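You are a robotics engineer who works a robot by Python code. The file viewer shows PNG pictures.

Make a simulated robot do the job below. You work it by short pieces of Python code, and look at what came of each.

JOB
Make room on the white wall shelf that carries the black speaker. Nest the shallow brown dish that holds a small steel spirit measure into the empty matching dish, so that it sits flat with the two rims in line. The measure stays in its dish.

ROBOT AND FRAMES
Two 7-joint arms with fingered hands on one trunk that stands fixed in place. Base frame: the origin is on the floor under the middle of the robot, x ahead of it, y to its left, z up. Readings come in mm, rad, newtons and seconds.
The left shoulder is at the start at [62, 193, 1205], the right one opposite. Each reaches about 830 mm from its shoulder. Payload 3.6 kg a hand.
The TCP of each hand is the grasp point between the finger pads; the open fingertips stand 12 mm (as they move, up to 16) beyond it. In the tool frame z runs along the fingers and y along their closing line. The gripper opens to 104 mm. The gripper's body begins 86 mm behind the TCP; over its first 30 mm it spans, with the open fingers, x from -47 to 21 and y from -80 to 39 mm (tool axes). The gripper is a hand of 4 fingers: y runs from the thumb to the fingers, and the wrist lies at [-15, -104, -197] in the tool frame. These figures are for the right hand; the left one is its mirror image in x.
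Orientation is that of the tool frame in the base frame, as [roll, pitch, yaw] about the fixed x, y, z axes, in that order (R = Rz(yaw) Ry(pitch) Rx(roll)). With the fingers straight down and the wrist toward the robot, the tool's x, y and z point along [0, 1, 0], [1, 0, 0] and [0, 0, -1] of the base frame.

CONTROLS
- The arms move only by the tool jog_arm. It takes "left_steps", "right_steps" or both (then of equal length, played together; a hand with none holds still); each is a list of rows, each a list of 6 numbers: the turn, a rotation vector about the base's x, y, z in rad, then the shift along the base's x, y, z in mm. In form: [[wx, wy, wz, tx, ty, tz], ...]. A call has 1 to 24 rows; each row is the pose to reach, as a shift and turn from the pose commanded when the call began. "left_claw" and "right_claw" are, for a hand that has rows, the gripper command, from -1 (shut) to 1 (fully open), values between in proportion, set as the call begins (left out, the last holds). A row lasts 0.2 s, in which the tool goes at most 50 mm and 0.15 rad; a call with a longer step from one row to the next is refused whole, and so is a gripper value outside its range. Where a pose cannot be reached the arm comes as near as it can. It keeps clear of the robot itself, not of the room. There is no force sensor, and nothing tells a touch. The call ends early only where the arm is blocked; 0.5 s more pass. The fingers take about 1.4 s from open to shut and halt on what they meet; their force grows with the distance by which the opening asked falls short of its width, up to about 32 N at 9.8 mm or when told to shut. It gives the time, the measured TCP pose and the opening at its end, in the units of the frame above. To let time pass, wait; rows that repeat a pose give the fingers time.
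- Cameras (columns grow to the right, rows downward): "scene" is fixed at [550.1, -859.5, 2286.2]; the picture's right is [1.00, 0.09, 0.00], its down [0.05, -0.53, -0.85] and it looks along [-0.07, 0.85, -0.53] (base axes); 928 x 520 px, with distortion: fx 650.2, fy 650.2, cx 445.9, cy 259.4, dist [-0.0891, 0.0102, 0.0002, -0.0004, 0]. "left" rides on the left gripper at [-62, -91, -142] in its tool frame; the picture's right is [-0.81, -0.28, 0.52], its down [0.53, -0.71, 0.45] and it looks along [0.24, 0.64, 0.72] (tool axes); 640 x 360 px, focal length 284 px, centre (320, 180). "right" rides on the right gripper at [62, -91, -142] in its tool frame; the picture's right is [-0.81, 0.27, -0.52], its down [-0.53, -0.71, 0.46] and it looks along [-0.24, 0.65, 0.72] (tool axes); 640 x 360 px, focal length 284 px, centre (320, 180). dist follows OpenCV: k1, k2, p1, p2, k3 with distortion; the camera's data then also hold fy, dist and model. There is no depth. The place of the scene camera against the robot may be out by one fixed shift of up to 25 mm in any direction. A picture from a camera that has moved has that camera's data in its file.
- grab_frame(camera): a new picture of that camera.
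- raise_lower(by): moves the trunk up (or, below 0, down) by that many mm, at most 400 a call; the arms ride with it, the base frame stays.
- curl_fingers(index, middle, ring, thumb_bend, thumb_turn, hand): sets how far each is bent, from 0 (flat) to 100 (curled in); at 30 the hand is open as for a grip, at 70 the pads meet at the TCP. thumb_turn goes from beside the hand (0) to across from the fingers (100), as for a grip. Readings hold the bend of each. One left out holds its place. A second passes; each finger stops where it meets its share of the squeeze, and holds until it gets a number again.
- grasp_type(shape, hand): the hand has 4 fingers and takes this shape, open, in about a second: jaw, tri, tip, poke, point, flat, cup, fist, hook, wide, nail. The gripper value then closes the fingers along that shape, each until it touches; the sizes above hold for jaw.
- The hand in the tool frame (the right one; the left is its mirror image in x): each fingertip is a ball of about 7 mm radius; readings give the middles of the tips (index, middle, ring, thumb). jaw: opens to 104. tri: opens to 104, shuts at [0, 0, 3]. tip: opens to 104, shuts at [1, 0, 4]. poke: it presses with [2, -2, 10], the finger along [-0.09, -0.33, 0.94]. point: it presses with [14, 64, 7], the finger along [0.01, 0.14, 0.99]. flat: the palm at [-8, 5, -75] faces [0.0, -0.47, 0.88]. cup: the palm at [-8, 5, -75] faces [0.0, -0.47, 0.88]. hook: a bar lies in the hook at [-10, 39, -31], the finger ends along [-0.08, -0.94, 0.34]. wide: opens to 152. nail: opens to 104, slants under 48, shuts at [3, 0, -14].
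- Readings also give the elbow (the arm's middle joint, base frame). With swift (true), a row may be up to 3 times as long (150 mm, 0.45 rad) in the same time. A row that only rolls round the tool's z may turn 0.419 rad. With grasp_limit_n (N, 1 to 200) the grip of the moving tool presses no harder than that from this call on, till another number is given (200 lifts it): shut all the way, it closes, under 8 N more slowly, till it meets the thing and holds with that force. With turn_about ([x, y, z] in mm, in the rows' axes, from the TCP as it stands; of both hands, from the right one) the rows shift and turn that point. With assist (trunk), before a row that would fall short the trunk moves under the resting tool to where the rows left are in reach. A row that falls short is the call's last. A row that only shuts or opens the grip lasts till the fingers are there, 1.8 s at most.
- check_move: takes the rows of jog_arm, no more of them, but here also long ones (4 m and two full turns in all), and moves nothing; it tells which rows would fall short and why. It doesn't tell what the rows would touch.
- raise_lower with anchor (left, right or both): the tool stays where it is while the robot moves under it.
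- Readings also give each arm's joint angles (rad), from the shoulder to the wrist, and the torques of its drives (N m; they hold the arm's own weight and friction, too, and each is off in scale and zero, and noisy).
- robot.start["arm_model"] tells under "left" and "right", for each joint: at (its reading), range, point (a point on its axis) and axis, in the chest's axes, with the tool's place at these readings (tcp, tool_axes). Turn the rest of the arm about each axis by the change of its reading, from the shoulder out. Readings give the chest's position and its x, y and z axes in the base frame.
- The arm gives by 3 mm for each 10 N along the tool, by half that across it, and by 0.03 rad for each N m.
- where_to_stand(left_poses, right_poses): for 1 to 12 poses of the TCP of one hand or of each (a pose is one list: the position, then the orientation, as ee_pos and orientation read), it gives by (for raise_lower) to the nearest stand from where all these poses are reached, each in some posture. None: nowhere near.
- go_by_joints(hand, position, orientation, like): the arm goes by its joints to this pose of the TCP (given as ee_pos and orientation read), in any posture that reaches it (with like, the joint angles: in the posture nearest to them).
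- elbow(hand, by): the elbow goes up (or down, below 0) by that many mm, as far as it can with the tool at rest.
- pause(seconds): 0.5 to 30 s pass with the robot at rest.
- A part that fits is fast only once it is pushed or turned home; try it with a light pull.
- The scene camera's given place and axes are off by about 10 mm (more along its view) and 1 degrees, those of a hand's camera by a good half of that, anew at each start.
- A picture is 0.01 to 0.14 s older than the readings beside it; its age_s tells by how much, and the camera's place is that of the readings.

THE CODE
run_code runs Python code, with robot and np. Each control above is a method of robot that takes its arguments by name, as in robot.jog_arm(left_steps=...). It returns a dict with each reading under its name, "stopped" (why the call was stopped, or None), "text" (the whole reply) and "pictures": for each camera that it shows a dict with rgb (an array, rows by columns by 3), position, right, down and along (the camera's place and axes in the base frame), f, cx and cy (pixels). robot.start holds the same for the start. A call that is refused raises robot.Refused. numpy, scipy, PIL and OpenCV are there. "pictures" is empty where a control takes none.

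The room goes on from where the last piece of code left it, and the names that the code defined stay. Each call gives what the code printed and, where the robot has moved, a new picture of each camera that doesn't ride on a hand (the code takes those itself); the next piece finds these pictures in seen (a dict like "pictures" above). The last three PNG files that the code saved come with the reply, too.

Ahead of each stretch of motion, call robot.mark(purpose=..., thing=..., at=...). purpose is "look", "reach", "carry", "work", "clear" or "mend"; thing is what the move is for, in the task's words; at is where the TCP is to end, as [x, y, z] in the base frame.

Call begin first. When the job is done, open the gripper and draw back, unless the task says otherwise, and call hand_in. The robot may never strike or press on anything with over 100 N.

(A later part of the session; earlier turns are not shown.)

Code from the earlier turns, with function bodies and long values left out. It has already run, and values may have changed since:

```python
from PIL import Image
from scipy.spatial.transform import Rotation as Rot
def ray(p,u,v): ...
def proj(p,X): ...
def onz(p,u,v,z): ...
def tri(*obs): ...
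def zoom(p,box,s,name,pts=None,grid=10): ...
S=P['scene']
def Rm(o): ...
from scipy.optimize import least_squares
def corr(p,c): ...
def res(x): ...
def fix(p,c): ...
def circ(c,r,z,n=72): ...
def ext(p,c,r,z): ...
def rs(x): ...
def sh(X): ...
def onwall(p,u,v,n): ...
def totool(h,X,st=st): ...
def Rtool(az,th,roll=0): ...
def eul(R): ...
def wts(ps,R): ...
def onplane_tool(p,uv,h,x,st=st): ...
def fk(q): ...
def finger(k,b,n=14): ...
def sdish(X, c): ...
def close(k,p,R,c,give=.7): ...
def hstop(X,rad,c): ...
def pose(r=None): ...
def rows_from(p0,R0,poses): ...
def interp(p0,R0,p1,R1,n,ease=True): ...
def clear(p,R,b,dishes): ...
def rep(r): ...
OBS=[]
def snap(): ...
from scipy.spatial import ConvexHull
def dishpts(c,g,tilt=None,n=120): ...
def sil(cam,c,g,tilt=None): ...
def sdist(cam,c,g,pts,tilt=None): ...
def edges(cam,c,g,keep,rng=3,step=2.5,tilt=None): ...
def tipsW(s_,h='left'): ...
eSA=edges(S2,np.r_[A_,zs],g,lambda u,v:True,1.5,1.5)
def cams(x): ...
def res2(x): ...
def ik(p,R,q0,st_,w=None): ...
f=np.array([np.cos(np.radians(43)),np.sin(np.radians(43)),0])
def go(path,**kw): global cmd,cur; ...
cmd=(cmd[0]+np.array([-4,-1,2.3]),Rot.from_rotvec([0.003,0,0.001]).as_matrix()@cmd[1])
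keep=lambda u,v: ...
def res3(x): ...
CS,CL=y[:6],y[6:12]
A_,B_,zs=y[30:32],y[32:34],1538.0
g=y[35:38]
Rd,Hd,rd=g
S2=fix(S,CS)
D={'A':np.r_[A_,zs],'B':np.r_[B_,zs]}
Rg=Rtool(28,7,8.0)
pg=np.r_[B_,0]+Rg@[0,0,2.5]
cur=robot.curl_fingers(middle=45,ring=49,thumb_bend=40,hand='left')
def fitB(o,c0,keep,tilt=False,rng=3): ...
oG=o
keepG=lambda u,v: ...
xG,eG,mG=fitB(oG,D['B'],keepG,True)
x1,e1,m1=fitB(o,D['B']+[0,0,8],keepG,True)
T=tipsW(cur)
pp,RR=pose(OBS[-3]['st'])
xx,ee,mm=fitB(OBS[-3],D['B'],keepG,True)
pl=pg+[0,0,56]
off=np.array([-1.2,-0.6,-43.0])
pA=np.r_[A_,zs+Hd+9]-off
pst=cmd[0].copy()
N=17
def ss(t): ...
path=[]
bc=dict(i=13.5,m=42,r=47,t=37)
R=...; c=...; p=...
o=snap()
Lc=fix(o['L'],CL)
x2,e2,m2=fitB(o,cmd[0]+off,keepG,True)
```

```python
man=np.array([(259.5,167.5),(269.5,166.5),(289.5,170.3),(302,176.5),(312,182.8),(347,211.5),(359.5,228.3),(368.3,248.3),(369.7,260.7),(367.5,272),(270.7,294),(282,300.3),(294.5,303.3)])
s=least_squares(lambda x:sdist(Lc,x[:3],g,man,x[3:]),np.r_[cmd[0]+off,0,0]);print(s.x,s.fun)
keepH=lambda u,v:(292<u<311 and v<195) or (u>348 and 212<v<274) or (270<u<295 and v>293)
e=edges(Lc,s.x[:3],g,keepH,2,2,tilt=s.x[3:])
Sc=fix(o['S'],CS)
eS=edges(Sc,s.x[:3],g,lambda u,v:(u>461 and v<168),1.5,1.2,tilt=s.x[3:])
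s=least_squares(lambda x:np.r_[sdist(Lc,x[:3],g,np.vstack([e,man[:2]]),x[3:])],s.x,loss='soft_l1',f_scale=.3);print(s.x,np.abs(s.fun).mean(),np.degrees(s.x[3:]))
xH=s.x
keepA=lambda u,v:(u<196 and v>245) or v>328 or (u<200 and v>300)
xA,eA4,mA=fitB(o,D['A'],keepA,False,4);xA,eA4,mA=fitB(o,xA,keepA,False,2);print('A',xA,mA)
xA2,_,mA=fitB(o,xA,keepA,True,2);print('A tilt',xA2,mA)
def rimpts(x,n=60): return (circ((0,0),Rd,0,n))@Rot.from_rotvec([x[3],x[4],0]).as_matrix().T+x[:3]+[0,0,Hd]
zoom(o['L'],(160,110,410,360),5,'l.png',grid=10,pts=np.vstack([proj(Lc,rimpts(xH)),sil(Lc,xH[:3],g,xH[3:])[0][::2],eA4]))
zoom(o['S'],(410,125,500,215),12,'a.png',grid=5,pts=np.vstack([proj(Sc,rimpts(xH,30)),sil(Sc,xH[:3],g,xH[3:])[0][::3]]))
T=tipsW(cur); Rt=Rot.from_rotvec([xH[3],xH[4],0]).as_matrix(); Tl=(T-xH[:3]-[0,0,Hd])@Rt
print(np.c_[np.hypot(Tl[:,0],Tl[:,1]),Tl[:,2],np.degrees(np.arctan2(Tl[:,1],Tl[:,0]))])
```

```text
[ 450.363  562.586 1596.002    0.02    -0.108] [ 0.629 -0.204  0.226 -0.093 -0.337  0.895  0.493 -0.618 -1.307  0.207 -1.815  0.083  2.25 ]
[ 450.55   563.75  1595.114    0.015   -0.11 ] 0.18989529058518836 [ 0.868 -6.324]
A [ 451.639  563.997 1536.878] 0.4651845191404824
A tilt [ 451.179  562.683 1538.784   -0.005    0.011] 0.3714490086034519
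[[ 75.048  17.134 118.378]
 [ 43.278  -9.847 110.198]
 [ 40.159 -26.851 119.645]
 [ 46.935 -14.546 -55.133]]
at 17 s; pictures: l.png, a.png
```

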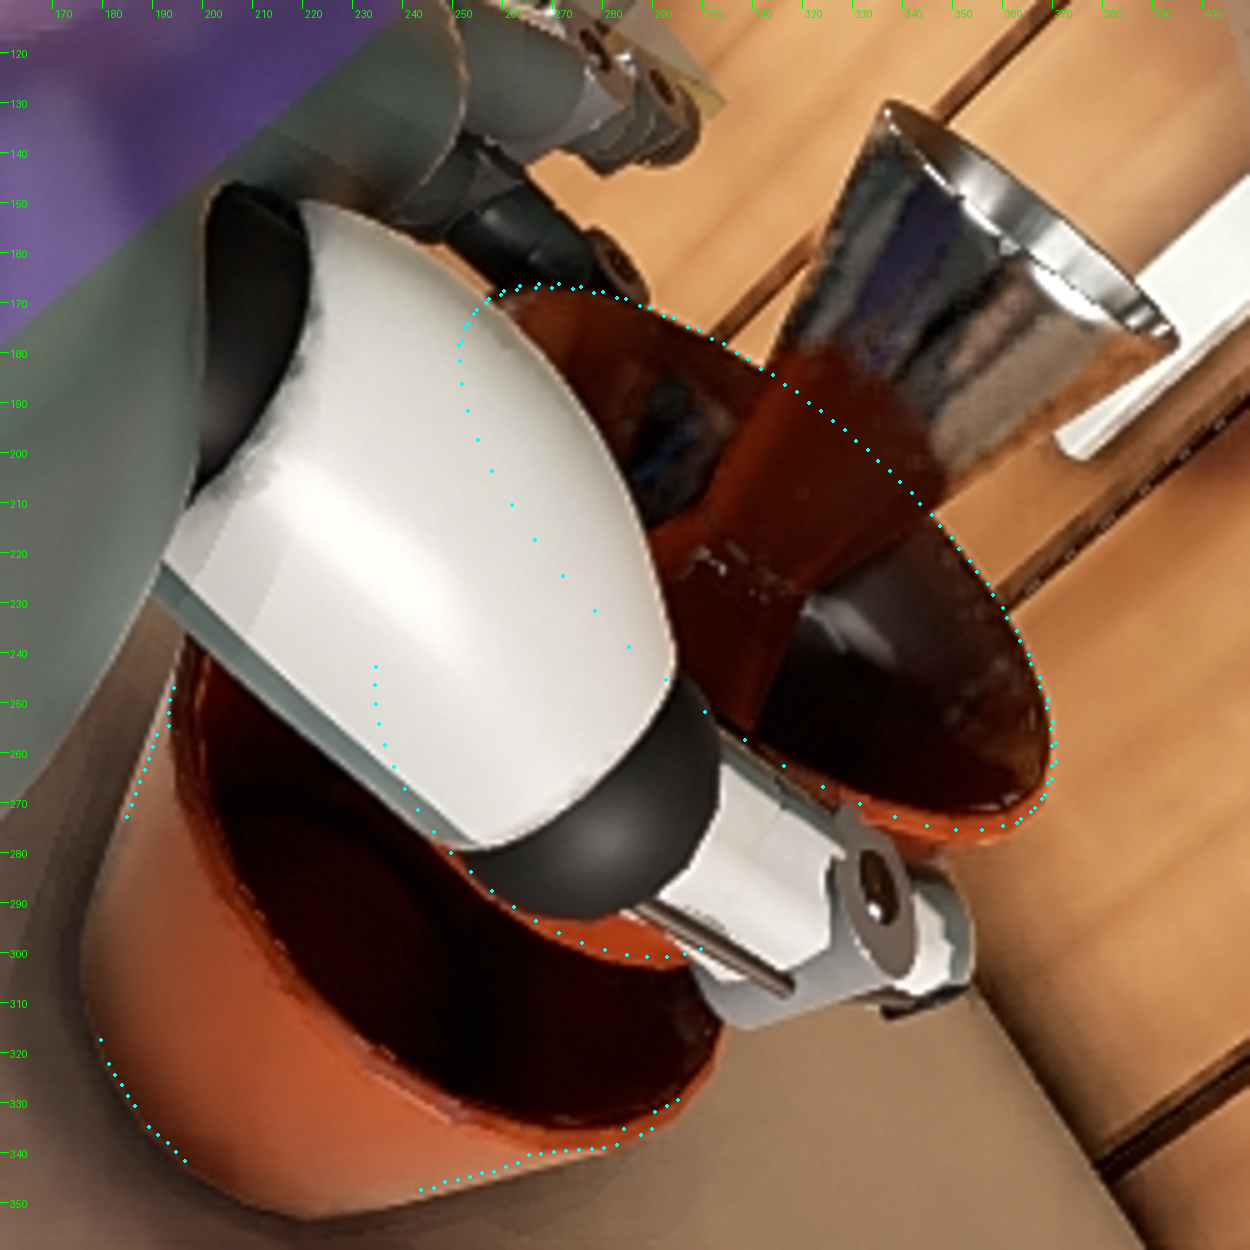

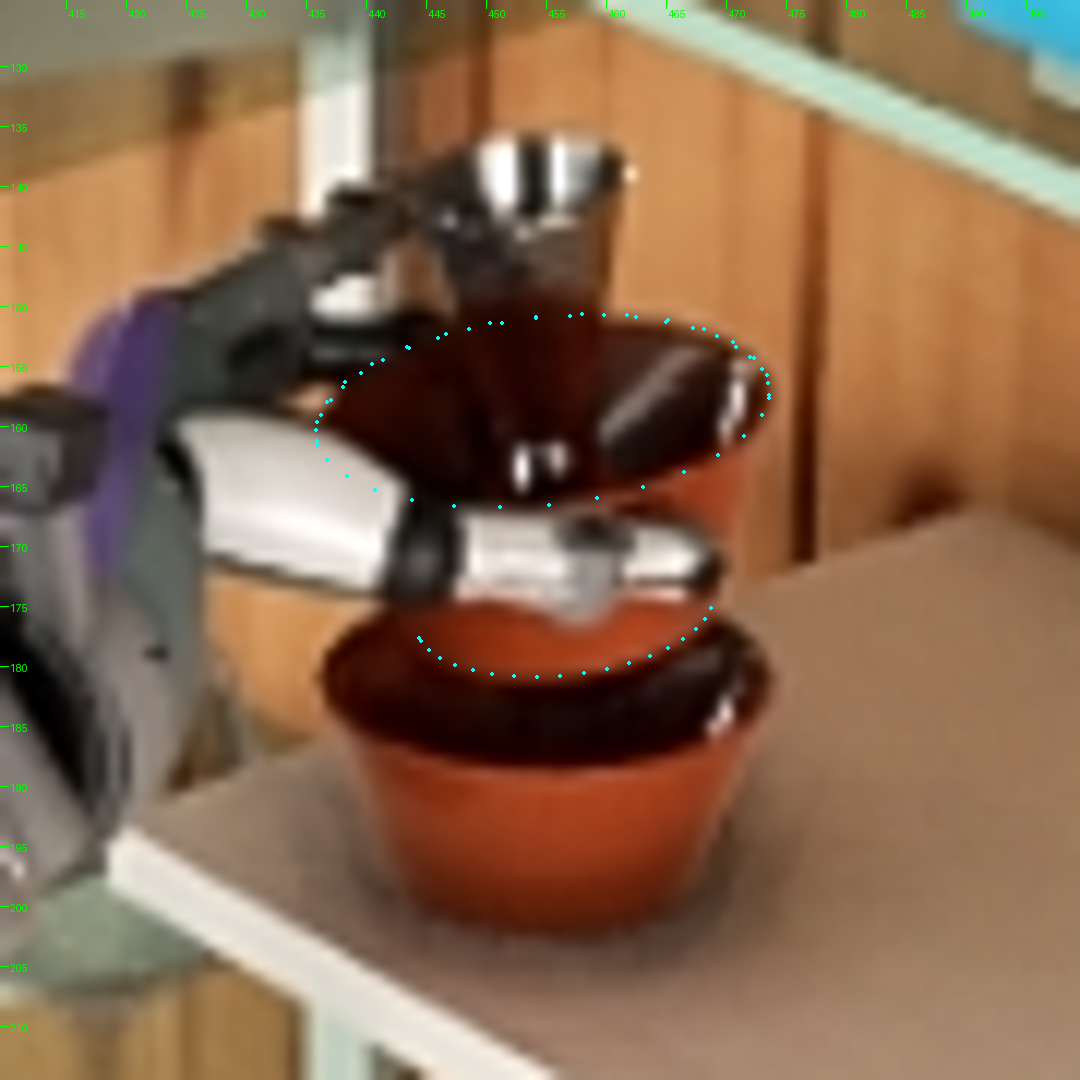

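```python
manA4=np.array([(196.7,237.5),(189.5,255.5),(179.5,281.5),(175.7,301.5),(179.5,323.5),(193.5,342.5),(209.5,351.5),(223.5,353.3),(249.5,347.5),(283.5,339),(297.5,330.5),(303.5,319.5)])
sa=least_squares(lambda x:sdist(Lc,x,g,manA4),D['A']);print(sa.x,sa.fun)
sa2=least_squares(lambda x:sdist(Lc,x[:3],g,manA4,x[3:]),np.r_[D['A'],0,0]);print(sa2.x,sa2.fun)
# held dish again with the near rim and the scene picture
man2=np.vstack([e,man[:2],[(270.7,294),(282,300.3),(294.5,303.3)]])
nearrim=np.array([(363.5,274.3),(354.5,277.6),(344.5,277.3),(336,274.5)])
def rdist(cam,x,pts):
    h=ConvexHull(proj(cam,rimpts(x-np.r_[0,0,1,0,0],120))); return (pts@h.equations[:,:2].T+h.equations[:,2]).max(1)
sh_=least_squares(lambda x:np.r_[sdist(Lc,x[:3],g,man2,x[3:]),rdist(Lc,x,nearrim)],xH,loss='soft_l1',f_scale=.5);print(sh_.x,np.degrees(sh_.x[3:]),np.round(sh_.fun,1))
print('pose',pose()[0],cmd[0])
```

```text
[ 450.338  560.808 1539.043] [-0.691  0.135  1.119 -0.459 -0.122  0.031  0.075  0.236  0.118 -0.386  0.11  -0.026]
[ 450.287  560.718 1539.548   -0.014    0.01 ] [-0.258  0.332  0.834 -0.801 -0.206  0.047  0.036  0.151  0.228 -0.05  -0.019 -0.161]
[ 451.022  563.988 1594.856    0.022   -0.109] [ 1.25 -6.27] [-0.1 -0.2 -0.2 -0.2 -0.1  0.1  0.1 -0.4 -0.2 -0.2 -0.2  0.2 -0.  -0.  -0.  -0.  -0.   0.   0.1  0.1 -0.1  0.3  0.1  0.1  0.1  0.2  0.2  0.   0.  -0.1  0.1
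  0.2 -0.   0.   0.  -0.2 -0.2 -0.3 -0.3 -0.2 -0.4 -0.3  0.4  0.5  0.2  0.   0.1 -0.1 -0.2 -0.4 -0.4 -0.1  1.7  0.9 -1.7  0.3  2.5  0.1  0.3  0.5 -0.1]
pose [ 453.7  566.2 1634.1] [ 453.338  563.927 1634.088]
at 17 s; pictures: none, as the robot has not moved
```

```python
pm,Rmz=pose()
rc=np.array([450.9,563.9,1638.9]); rel=rc-pm     # rim centre from the TCP
w=np.array([-0.018,0.112,0]); Rw=Rot.from_rotvec(w).as_matrix()
rc_cmd=cmd[0]+rel
tgt=rc_cmd+np.array([0.3,-1.3,-(1638.9-(zs+0.3+Hd+36.5))])
R1=Rw@cmd[1]; path=[]; N=6
for i in range(1,N+1):
    t=i/N; Ri=Rot.from_rotvec(w*ss(t/0.85)).as_matrix(); ci=rc_cmd+(tgt-rc_cmd)*ss(t)
    path.append((ci-Ri@rel,Ri@cmd[1]))
bc=dict(i=13.5,m=44,r=49,t=38)
print([(np.round(p-cmd[0],1).tolist(),clear(p,R,bc,{'A':D['A']})) for p,R in path])
ck=robot.check_move(left_steps=rows_from(*cmd,path))['text'];print(ck)
assert ck.startswith('every row')
go(path,grasp_limit_n=9)
o=snap();Lc=fix(o['L'],CL);Sc=fix(o['S'],CS)
xP=np.r_[pose()[0]+Rw@rel-[0,0,Hd],0,0]
zoom(o['L'],(170,110,420,360),5,'l.png',grid=10,pts=np.vstack([proj(Lc,rimpts(xP)),proj(Lc,rimpts(np.r_[D['A'],0,0]))]))
zoom(o['S'],(410,130,500,220),12,'a.png',grid=5,pts=np.vstack([proj(Sc,rimpts(xP,30)),proj(Sc,rimpts(np.r_[D['A'],0,0],30))]))
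```

```text
[([-0.0, -0.1, -1.5], {'A': 20.4, 'shelf': 64.5}), ([-0.1, -0.4, -5.3], {'A': 17.0, 'shelf': 61.1}), ([-0.2, -0.7, -10.2], {'A': 12.5, 'shelf': 56.6}), ([-0.3, -1.0, -15.1], {'A': 8.0, 'shelf': 52.1}), ([-0.3, -1.3, -18.9], {'A': 4.4, 'shelf': 48.5}), ([-0.3, -1.4, -20.3], {'A': 3.0, 'shelf': 47.0})]
every row is in reach
left fingertips at the last pose, as now bent (base frame): [[415.0, 627.0, 1636.0], [435.0, 602.0, 1610.0], [430.0, 596.0, 1593.0], [477.0, 523.0, 1605.0]]
stopped None t 18.4 pos [ 453.3  563.8 1613.2] err [ 0.219  1.262 -0.553] [-0.    -0.005  0.002]
left_bend [16.0, 44.0, 49.0, 39.0, 98.0]
left_fingertips [[-7.8, 76.9, -7.1], [10.7, 40.6, 3.8], [28.3, 35.0, 0.7], [-0.9, -48.8, 2.6]]
left_joint angles [2.653, 1.066, -1.866, 1.449, 0.461, -1.63, 2.265]
left_joint torques [10.96, -9.16, 5.31, -0.67, -1.1, 0.93, 0.04]
chest position [-18.2, -0.3, 1315.5]
at 18 s; pictures: scene, l.png, a.png
```

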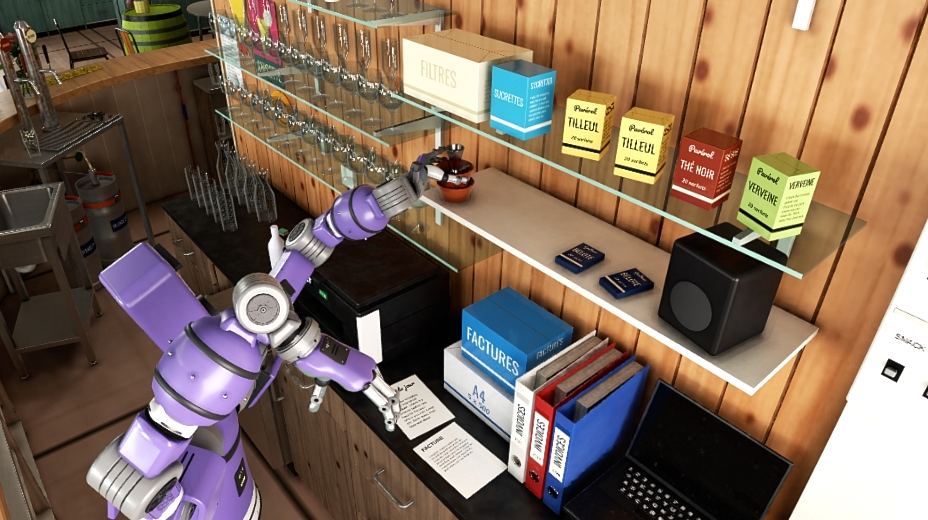

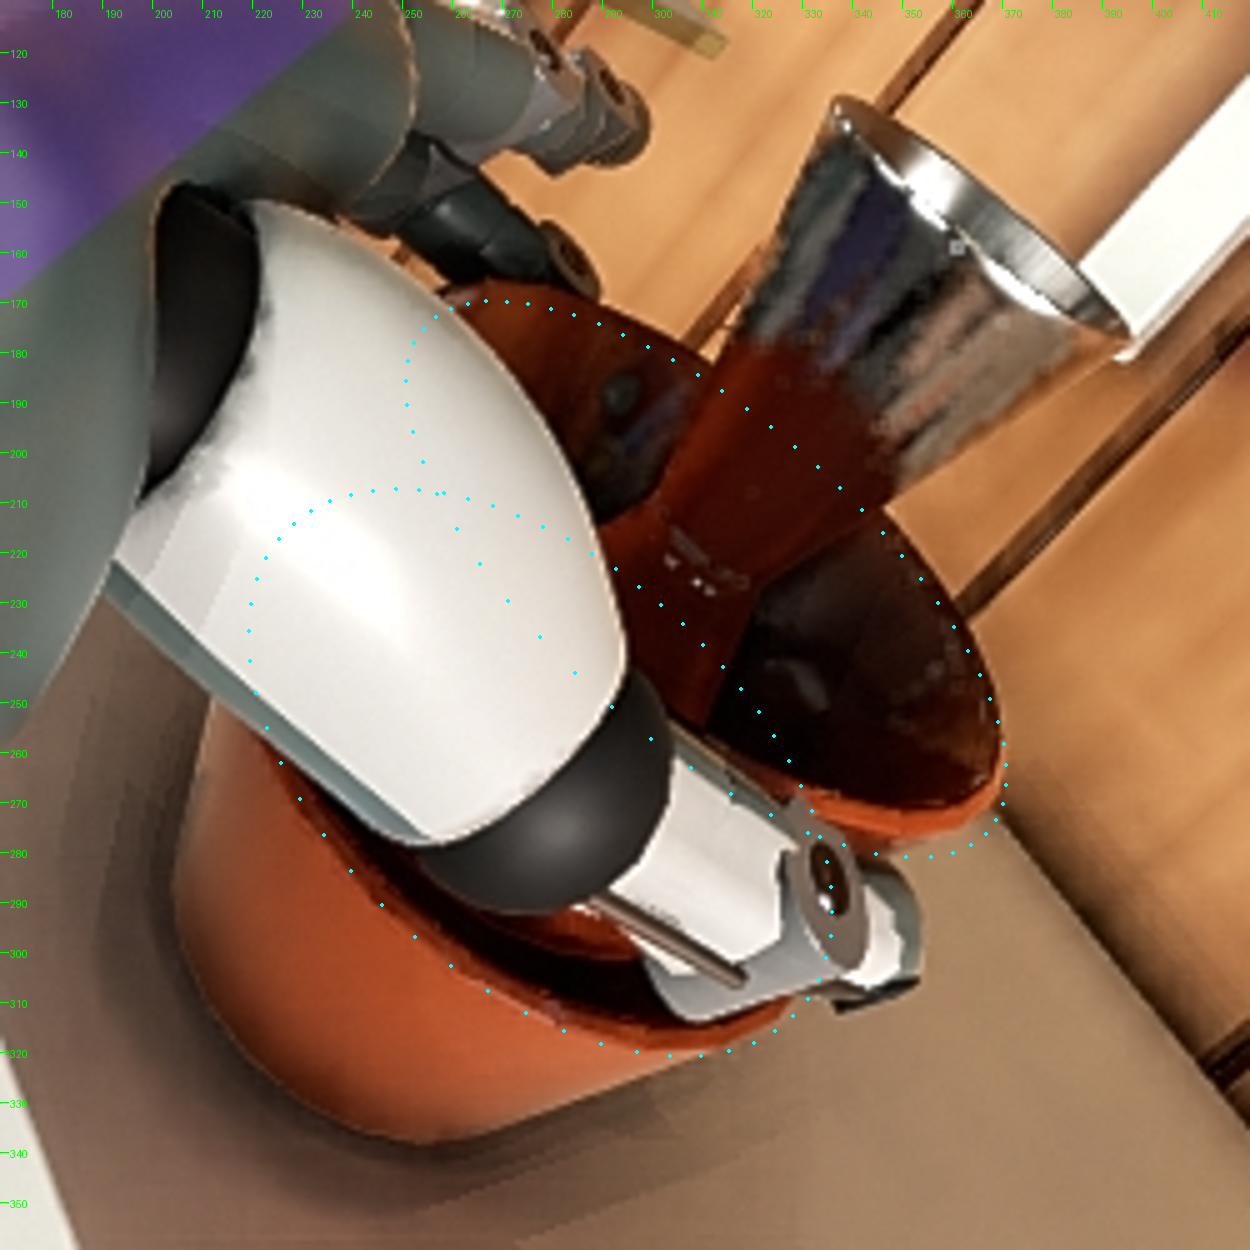

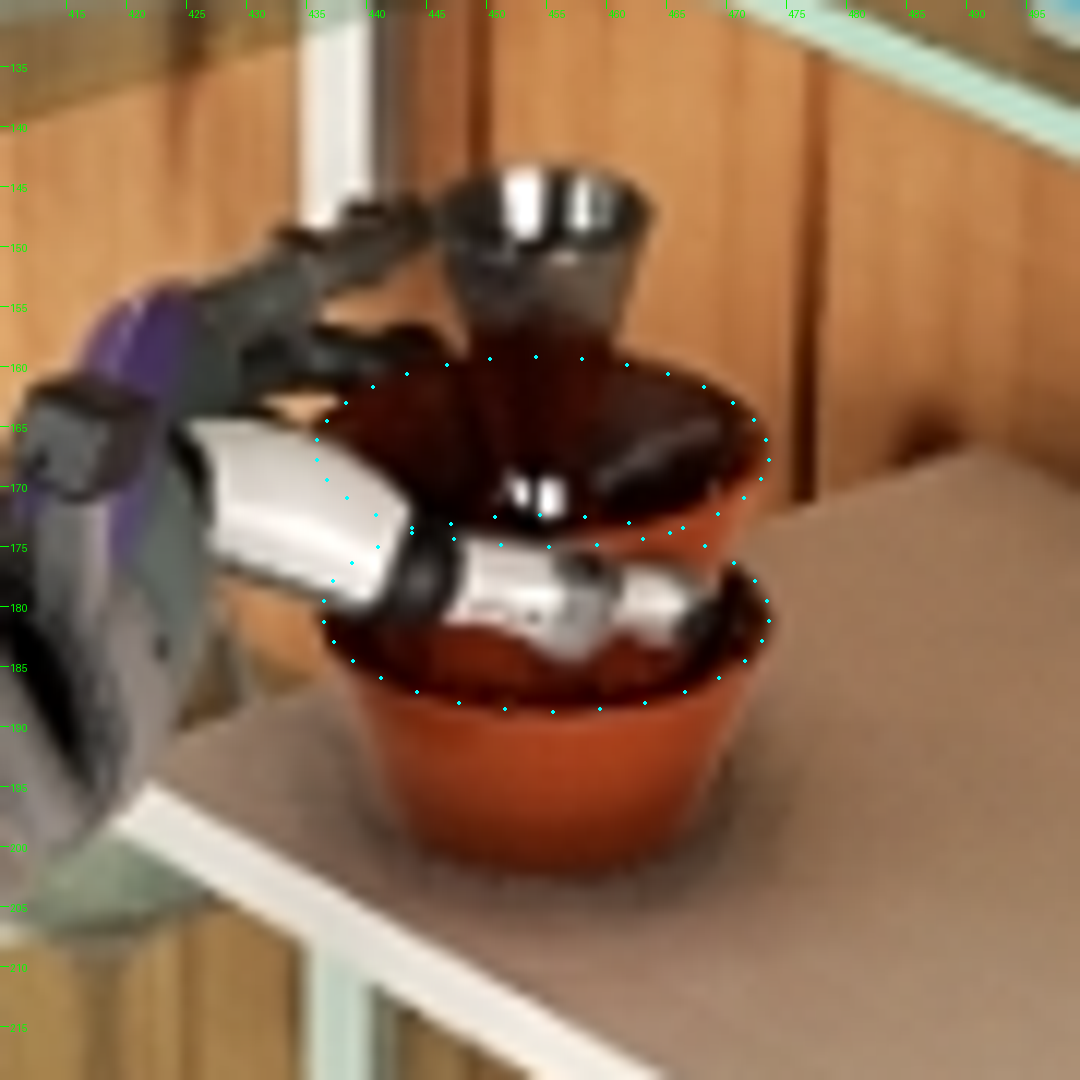

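```python
def fitboth(o,xh,xa,keepH,manH,near,manA,keepS,show=True):
    Lc=fix(o['L'],CL);Sc=fix(o['S'],CS)
    e=edges(Lc,xh[:3],g,keepH,4,2,tilt=xh[3:]); 
    s=least_squares(lambda x:sdist(Lc,x[:3],g,np.vstack([e,manH]),x[3:]),xh,loss='soft_l1',f_scale=.3)
    e=edges(Lc,s.x[:3],g,keepH,1.5,2,tilt=s.x[3:])
    eS=edges(Sc,s.x[:3],g,keepS,1.5,1.2,tilt=s.x[3:])
    def r(x):
        Lq=dict(Lc);Lq['position']=Lc['position']+x[8:11]
        return np.r_[sdist(Lq,x[:3],g,np.vstack([e,manH]),x[3:5])/.5,rdist(Lq,x[:5],near)/.7,sdist(Sc,x[:3],g,eS,x[3:5])/.4,
                     sdist(Lq,x[5:8],g,manA)/.7,sdist(Sc,x[5:8],g,eSA)/.5,(x[5:8]-D['A'])/[1,2,1],x[8:11]/1.2]
    s=least_squares(r,np.r_[s.x,xa,0,0,0],loss='soft_l1'); x=s.x
    print('held',x[:3],'tilt deg',np.degrees(x[3:5]),'A',x[5:8],'cam',x[8:],'rel',x[:3]-x[5:8],np.sqrt((s.fun**2).mean()))
    Lq=dict(Lc);Lq['position']=Lc['position']+x[8:11]
    if show:
        zoom(o['L'],(170,110,420,360),5,'l.png',grid=10,pts=np.vstack([proj(Lq,rimpts(x[:5])),proj(Lq,rimpts(np.r_[x[5:8],0,0])),sil(Lq,x[5:8],g)[0][::3]]))
        zoom(o['S'],(410,130,500,220),12,'a.png',grid=5,pts=np.vstack([proj(Sc,rimpts(x[:5],30)),eS]))
    return x
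manH=np.array([(259.5,166.8),(269.5,165),(282,298.7),(294.5,301.3)])
near=np.array([(359.5,275),(349.5,276.8),(339.5,276)])
manA5=np.array([(212,250),(207.5,269.5),(204.3,287.5),(209.5,308),(219.5,321.5),(235.5,333.5),(254.5,337.8),(279.5,331.3),(309.5,320),(325,313.5)])
x5=fitboth(o,xP+[0,0,1.5,0,0],D['A'],lambda u,v:(292<u<305 and v<195) or (u>348 and 212<v<272),manH,near,manA5,lambda u,v:(u>463 and v<172))
T=tipsW(cur)+x5[8:]; print(np.c_[np.hypot(*(T[:,:2]-x5[5:7]).T),T[:,2]-x5[7]-Hd])
```

```text
held [ 449.311  561.865 1575.847] tilt deg [ 1.06  -1.561] A [ 452.066  562.969 1537.911] cam [ 1.537 -0.174 -0.632] rel [-2.754 -1.104 37.936] 0.7053405682548111
[[73.535 52.838]
 [41.453 26.432]
 [38.673  9.259]
 [49.115 22.474]]
at 18 s; pictures: l.png, a.png
```

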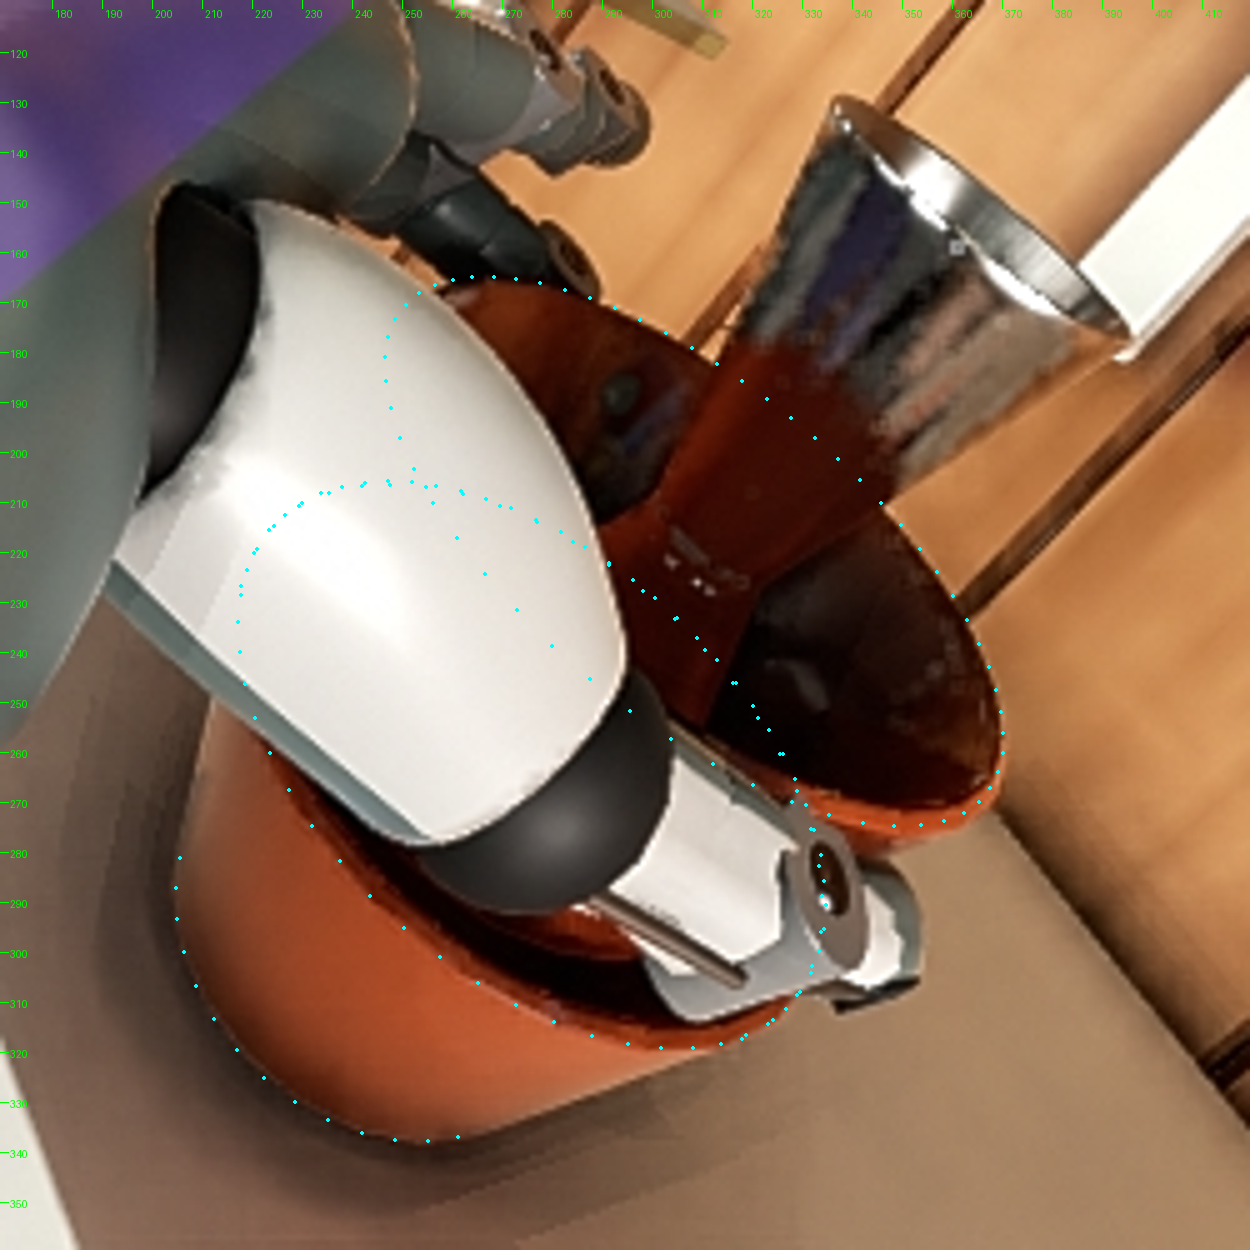

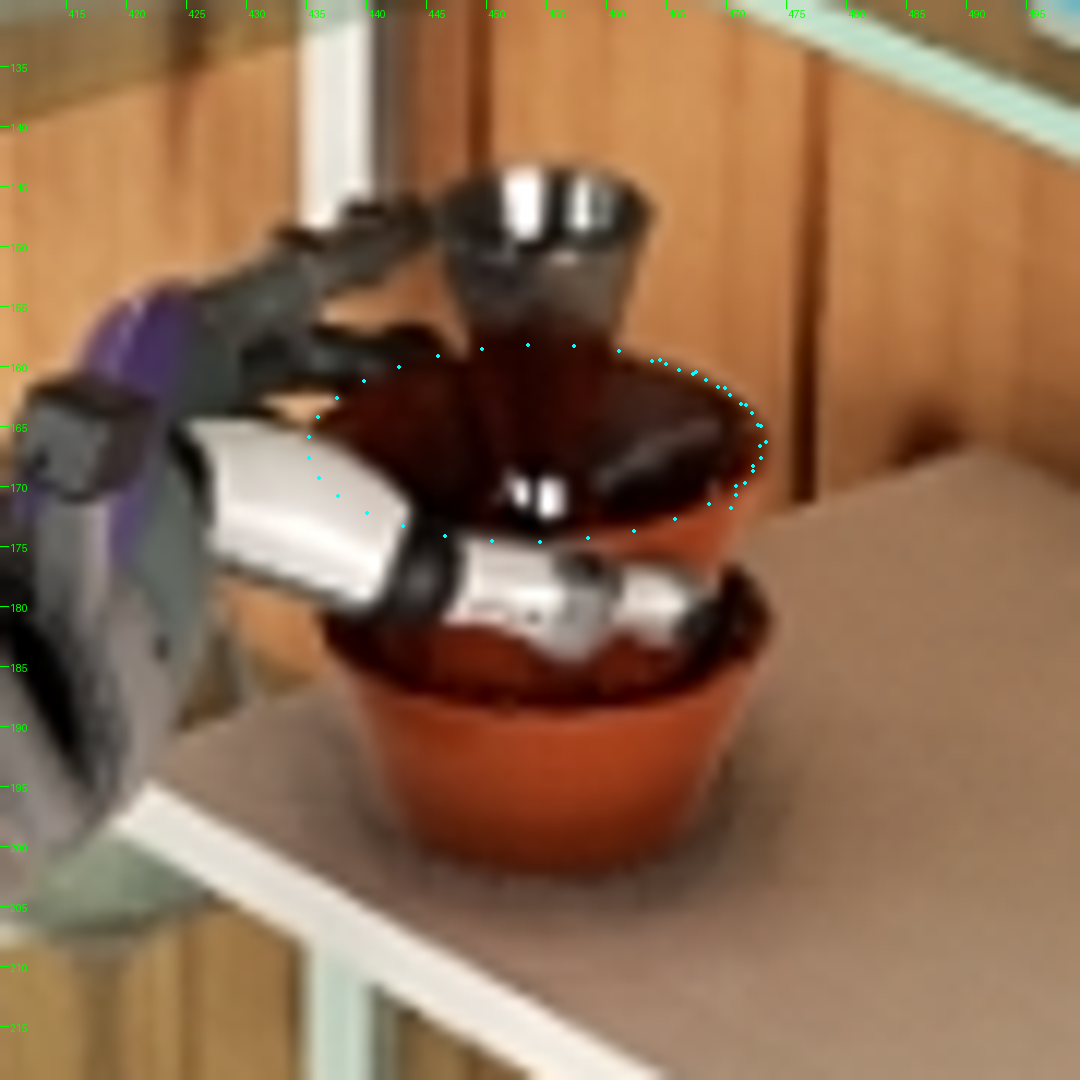

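```python
cur=robot.curl_fingers(ring=22,hand='left')
rep(cur)
o=snap()
zoom(o['L'],(170,110,420,360),5,'l.png',grid=10,pts=proj(fix(OBS[-2]['L'],CL),rimpts(x5[:5]-np.r_[x5[8:],0,0])))
zoom(o['S'],(410,130,500,220),12,'a.png',grid=5,pts=proj(Sc,rimpts(x5[:5],30)))
```

```text
stopped None t 19.4
left_ee_pos [453.4, 563.5, 1613.5]
left_orientation [2.481, 1.287, 2.975]
left_gripper_width 109.8
left_shape fingers
left_bend [16.0, 44.0, 37.0, 43.0, 98.0]
left_fingertips [[-7.8, 76.9, -7.1], [10.1, 41.0, 4.2], [28.8, 51.5, -0.4], [-0.9, -46.9, 2.6]]
left_joint angles [2.653, 1.066, -1.866, 1.447, 0.461, -1.628, 2.265]
left_joint torques [11.23, -9.65, 5.24, -0.93, -1.06, 0.91, 0.01]
left_elbow [107.1, 452.9, 1451.0]
chest position [-18.2, -0.3, 1315.5]
chest axes [[0.9931, 0.0, -0.1173], [0.0, 1.0, -0.0001], [0.1173, 0.0001, 0.9931]]
at 19 s; pictures: scene, l.png, a.png
```

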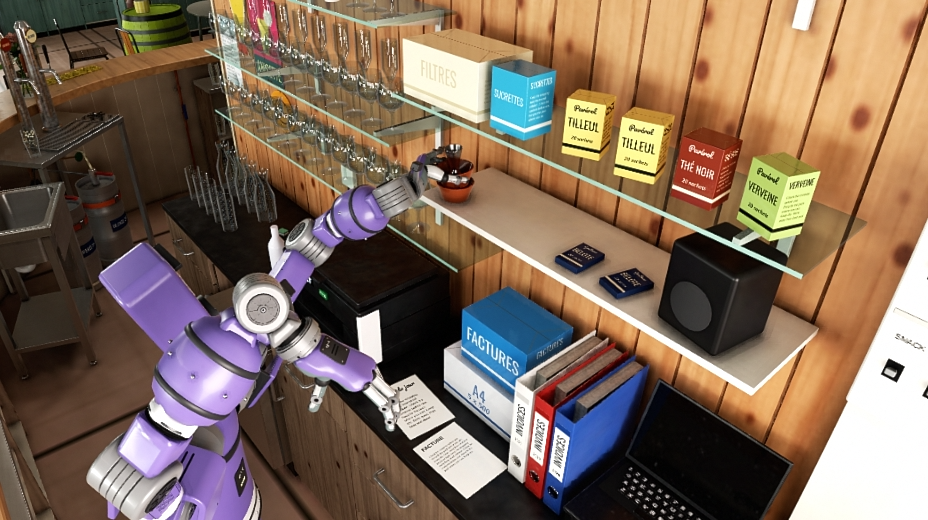

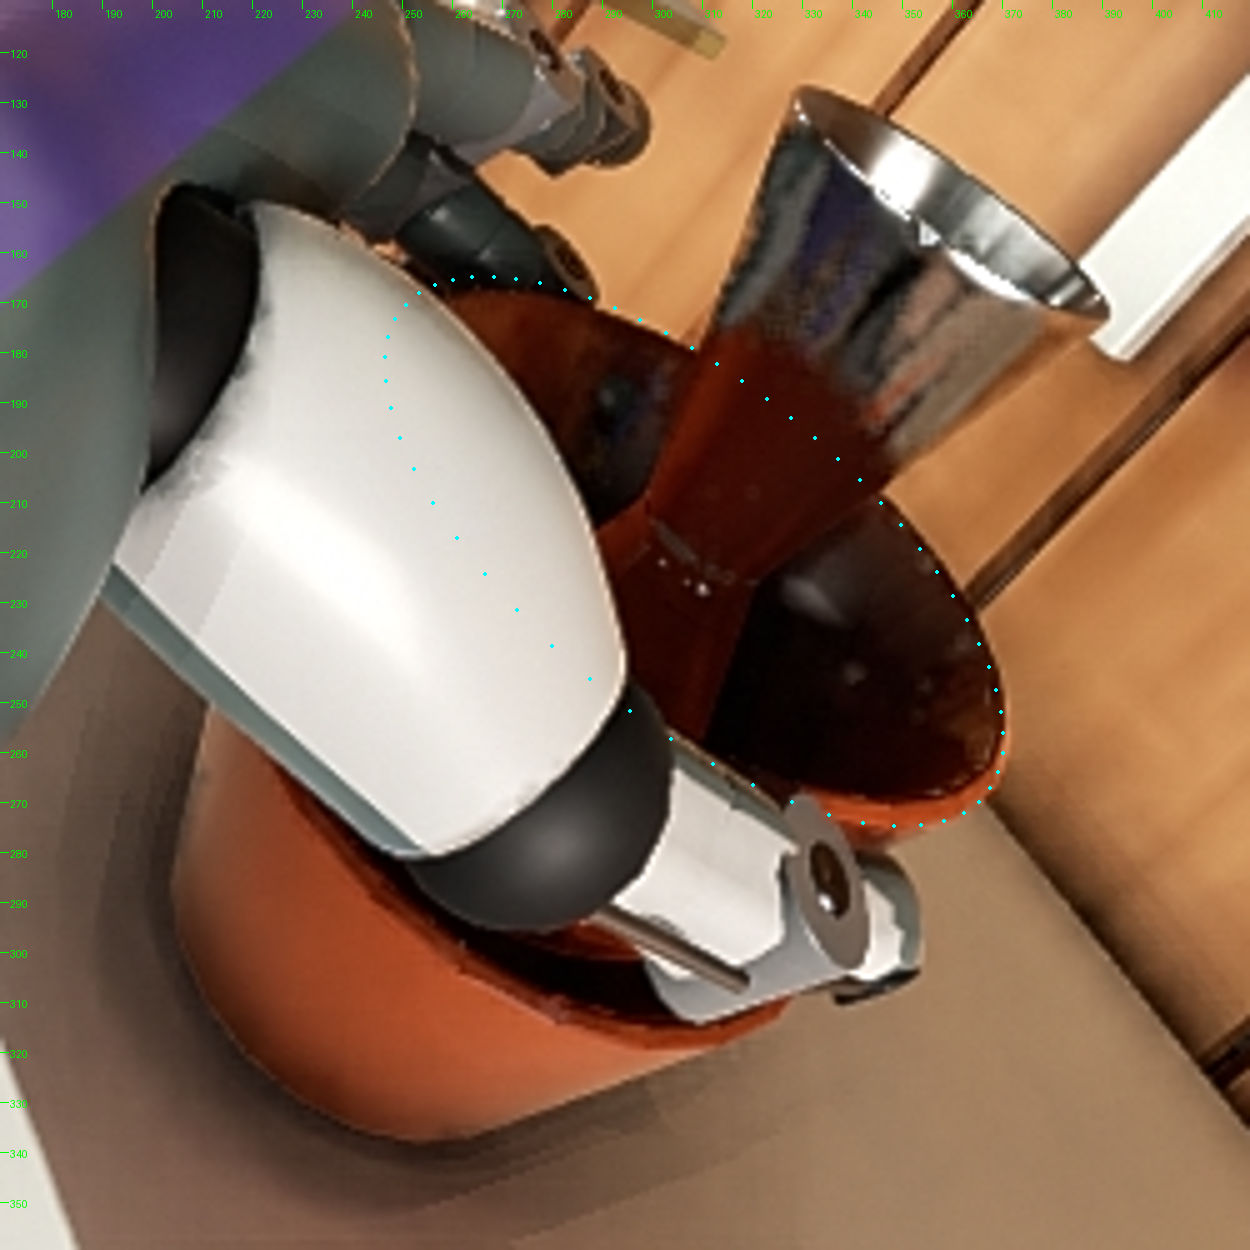

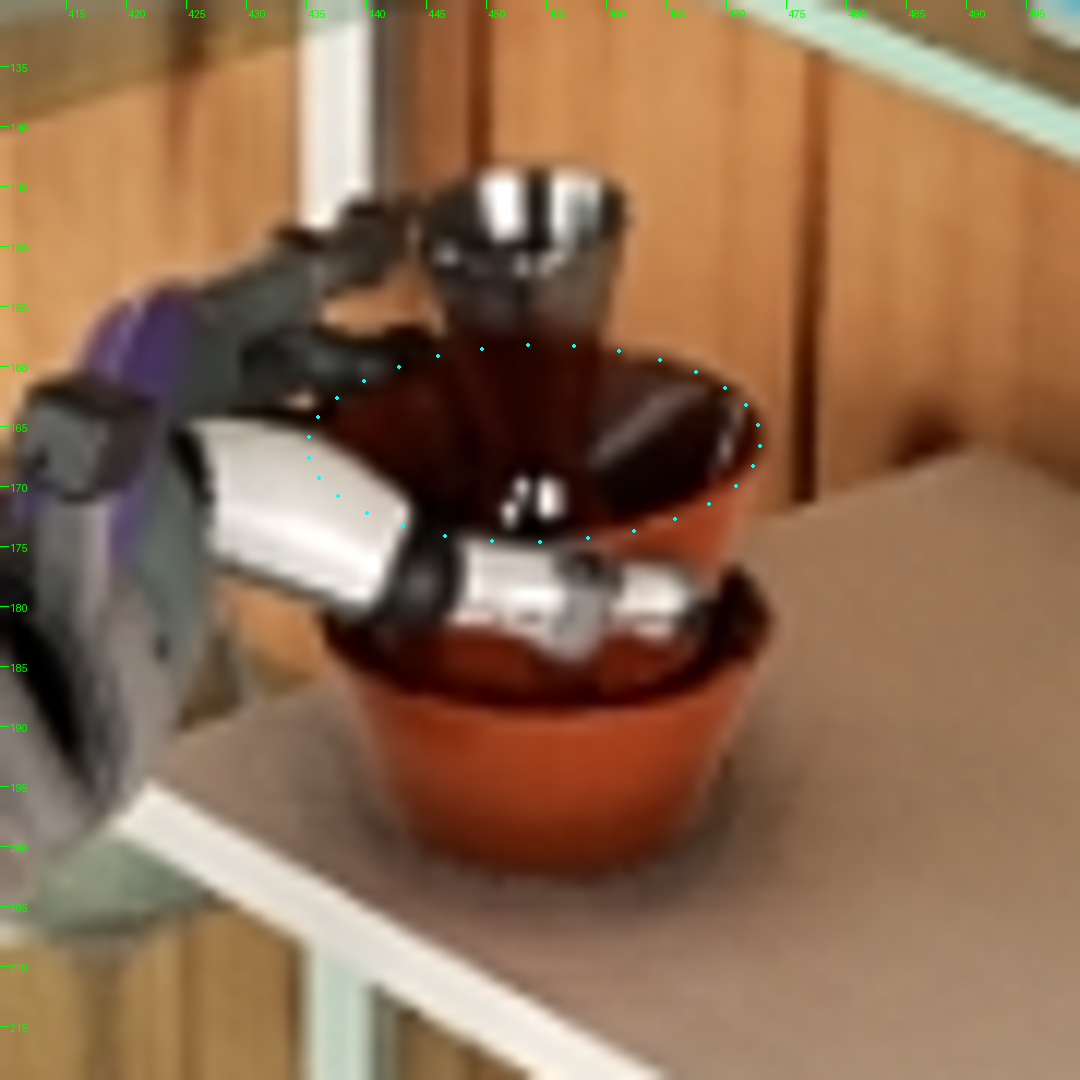

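```python
T=tipsW(cur); pv=(T[1]+T[3])/2; relp=pv-pose()[0]
w=np.radians([-3.2,5.9,0]); pc=cmd[0]+relp; path=[];N=5
for i in range(1,N+1):
    t=i/N; Ri=Rot.from_rotvec(w*ss(t/0.8)).as_matrix(); ci=pc+np.array([1.5,1.5,-16.0])*ss(t)
    path.append((ci-Ri@relp,Ri@cmd[1]))
go(path)
o=snap();Lc=fix(o['L'],CL);Sc=fix(o['S'],CS)
xP=np.r_[A_,zs+22,0,0]
zoom(o['L'],(170,110,420,360),5,'l.png',grid=10,pts=np.vstack([proj(Lc,rimpts(xP)),proj(Lc,rimpts(np.r_[D['A'],0,0]))]))
zoom(o['S'],(410,130,500,220),12,'a.png',grid=5,pts=np.vstack([proj(Sc,rimpts(xP,30)),proj(Sc,rimpts(np.r_[D['A'],0,0],30))]))
```

```text
stopped None t 20.8 pos [ 454.8  566.1 1599.2] err [-0.378  1.739  1.225] [0.002 0.002 0.002]
left_bend [16.0, 43.0, 35.0, 46.0, 97.0]
left_fingertips [[-7.8, 76.9, -7.1], [9.8, 42.3, 4.6], [27.9, 53.4, -1.4], [-2.3, -48.0, 3.5]]
left_joint angles [2.644, 1.044, -1.852, 1.396, 0.534, -1.669, 2.175]
left_joint torques [11.2, -8.85, 5.14, -0.47, -1.1, 0.81, 0.05]
chest position [-18.2, -0.2, 1315.5]
at 21 s; pictures: scene, l.png, a.png
```

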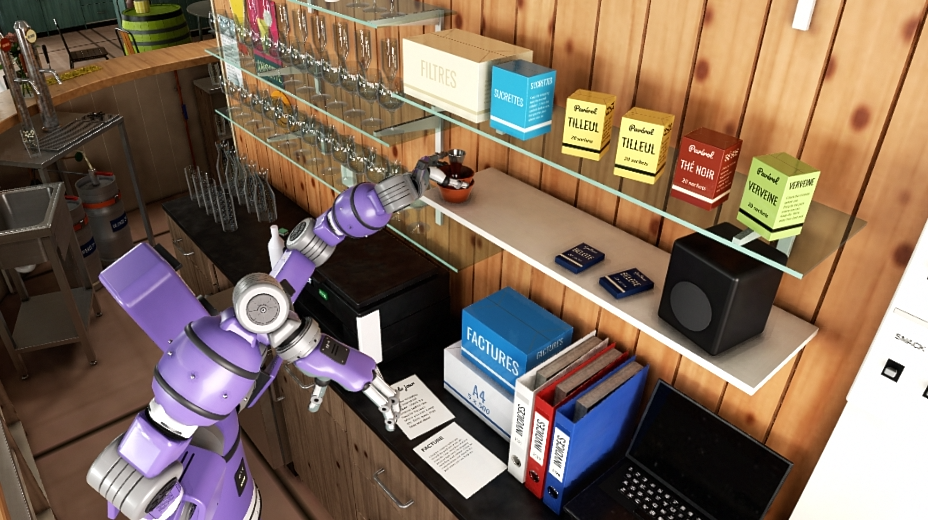

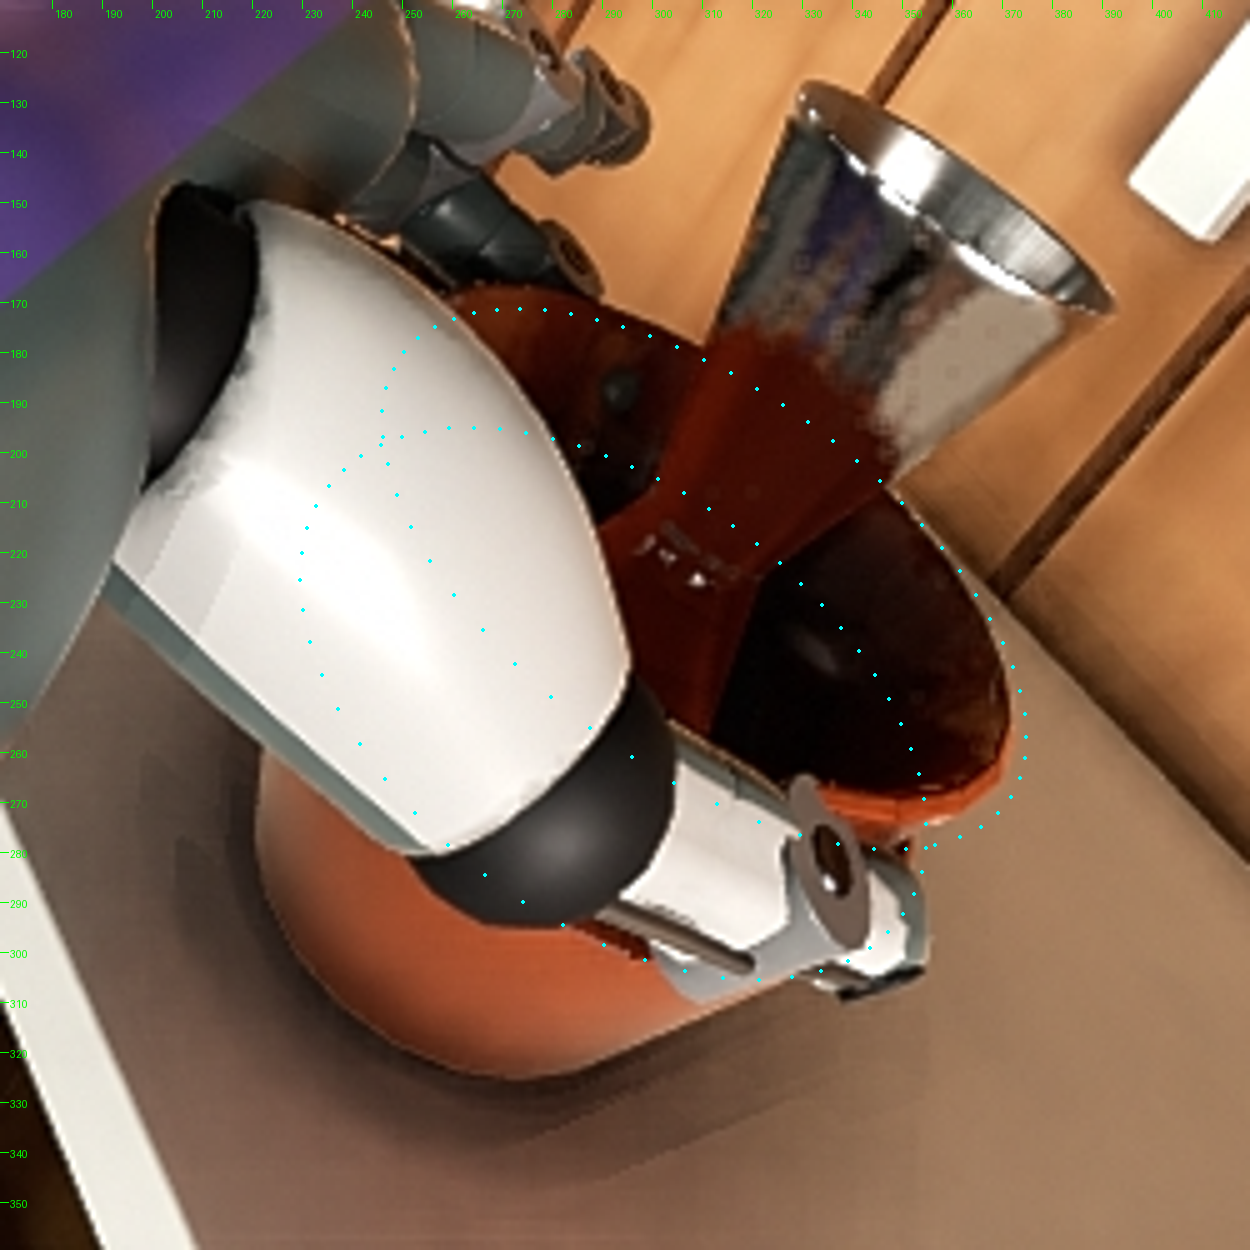

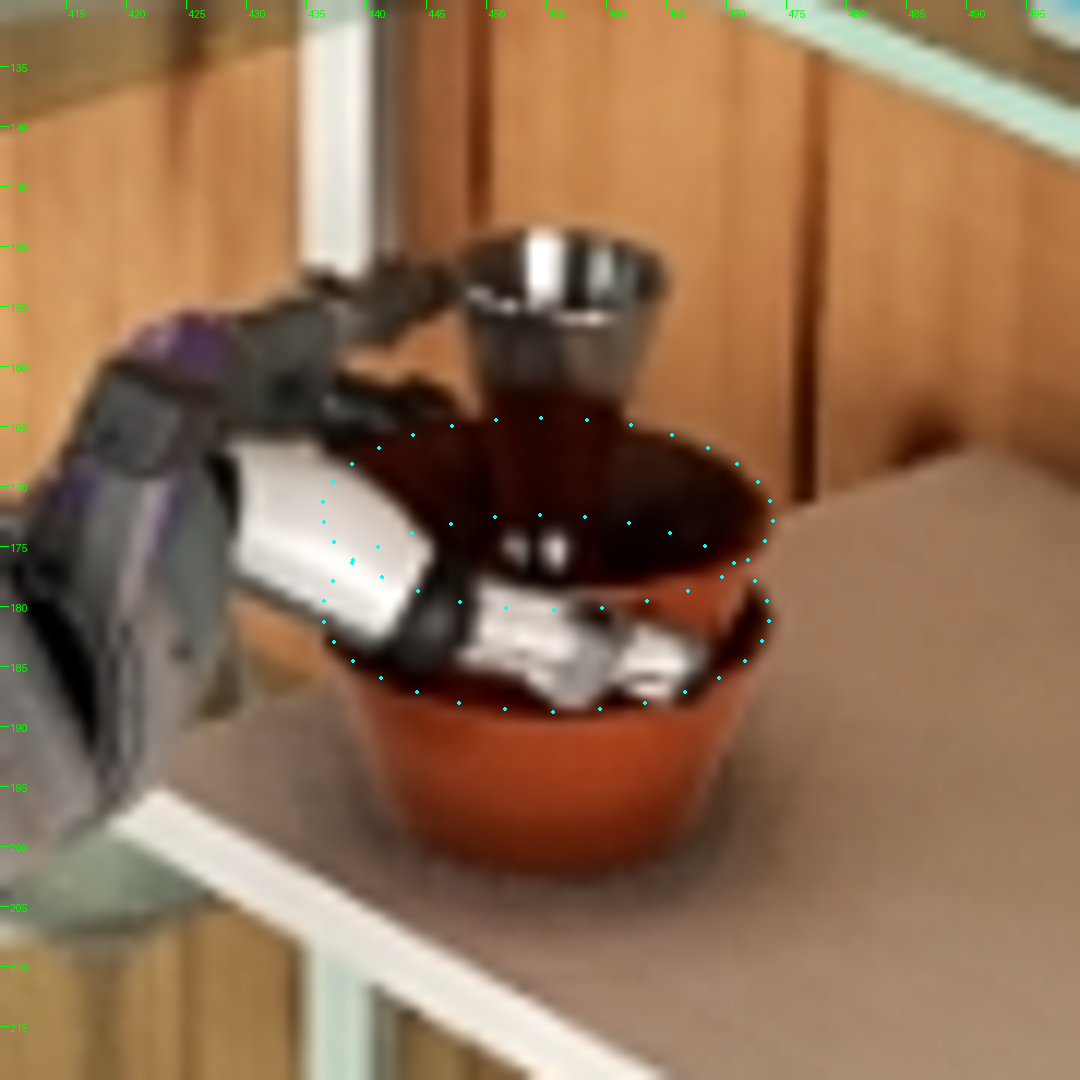

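```python
manH=np.array([(259.5,168),(269.5,166),(279.5,166.7)])
near=np.array([(362,272.5),(352,274.3),(342,273)])
manA6=np.array([(221.5,261),(220.3,275.5),(224,291.5),(235.5,307.5),(253.5,320.3),(273.5,325.2),(291.5,320),(307.5,312.7)])
x6=fitboth(o,xP+[0,0,2,0,0],D['A'],lambda u,v:(292<u<305 and v<195) or (u>350 and 212<v<268),manH,near,manA6,lambda u,v:(u>463 and v<174))
T=tipsW(cur)+x6[8:]; print(np.c_[np.hypot(*(T[:,:2]-x6[5:7]).T),T[:,2]-x6[7]-Hd,np.degrees(np.arctan2(*(T[:,:2]-x6[5:7]).T[::-1]))])
eA6=edges(Sc,D['A'],g,lambda u,v:v>183,1.5,1.2)
print('A silhouette change px',np.round(sdist(Sc,D['A'],g,eA6),1)); m=eSA[:,1]>183; print(np.round(sdist(Sc,D['A'],g,eSA[m]),1))
im0=S['rgb'][165:210,430:480]; im1=o['S']['rgb'][165:210,430:480]
Image.fromarray(np.hstack([im0,im1])).resize((1400,630),Image.BICUBIC).save('r.png')
```

```text
held [ 451.484  563.275 1562.113] tilt deg [-1.48   1.885] A [ 452.054  562.549 1538.063] cam [ 2.224  0.101 -0.773] rel [-0.57   0.726 24.049] 0.5995704553099903
[[ 75.179  39.219 114.387]
 [ 45.184  12.986 107.03 ]
 [ 58.357   0.196 120.716]
 [ 47.43    8.9   -51.681]]
A silhouette change px [-0.1 -0.2 -0.5 -0.6 -0.4 -0.4 -0.5 -0.7 -0.7 -0.7 -0.6 -0.5 -0.6 -0.5 -0.2  0.7  0.7  0.6  0.6  0.6  0.7  0.7  0.7  0.6  0.3  0.3  0.3  0.4  0.5  0.4  0.4
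  0.5  0.5  0.5 -0.1 -0.6 -0.6 -0.4 -0.4 -0.5 -0.7 -0.7 -0.7 -0.6 -0.7 -0.7 -0.6 -0.1  0.5]
[ 0.2  0.1  0.  -0.2 -0.5 -0.6 -0.7 -0.7 -0.7 -0.6 -0.6 -0.5  0.4  0.5  0.4  0.4  0.5  0.6  0.5  0.3  0.3  0.3  0.4  0.4  0.4  0.4  0.4  0.3 -0.3 -0.1  0.2
 -0.1 -0.1 -0.2 -0.3 -0.4 -0.3 -0.4 -0.2]
at 21 s; pictures: l.png, a.png, r.png
```

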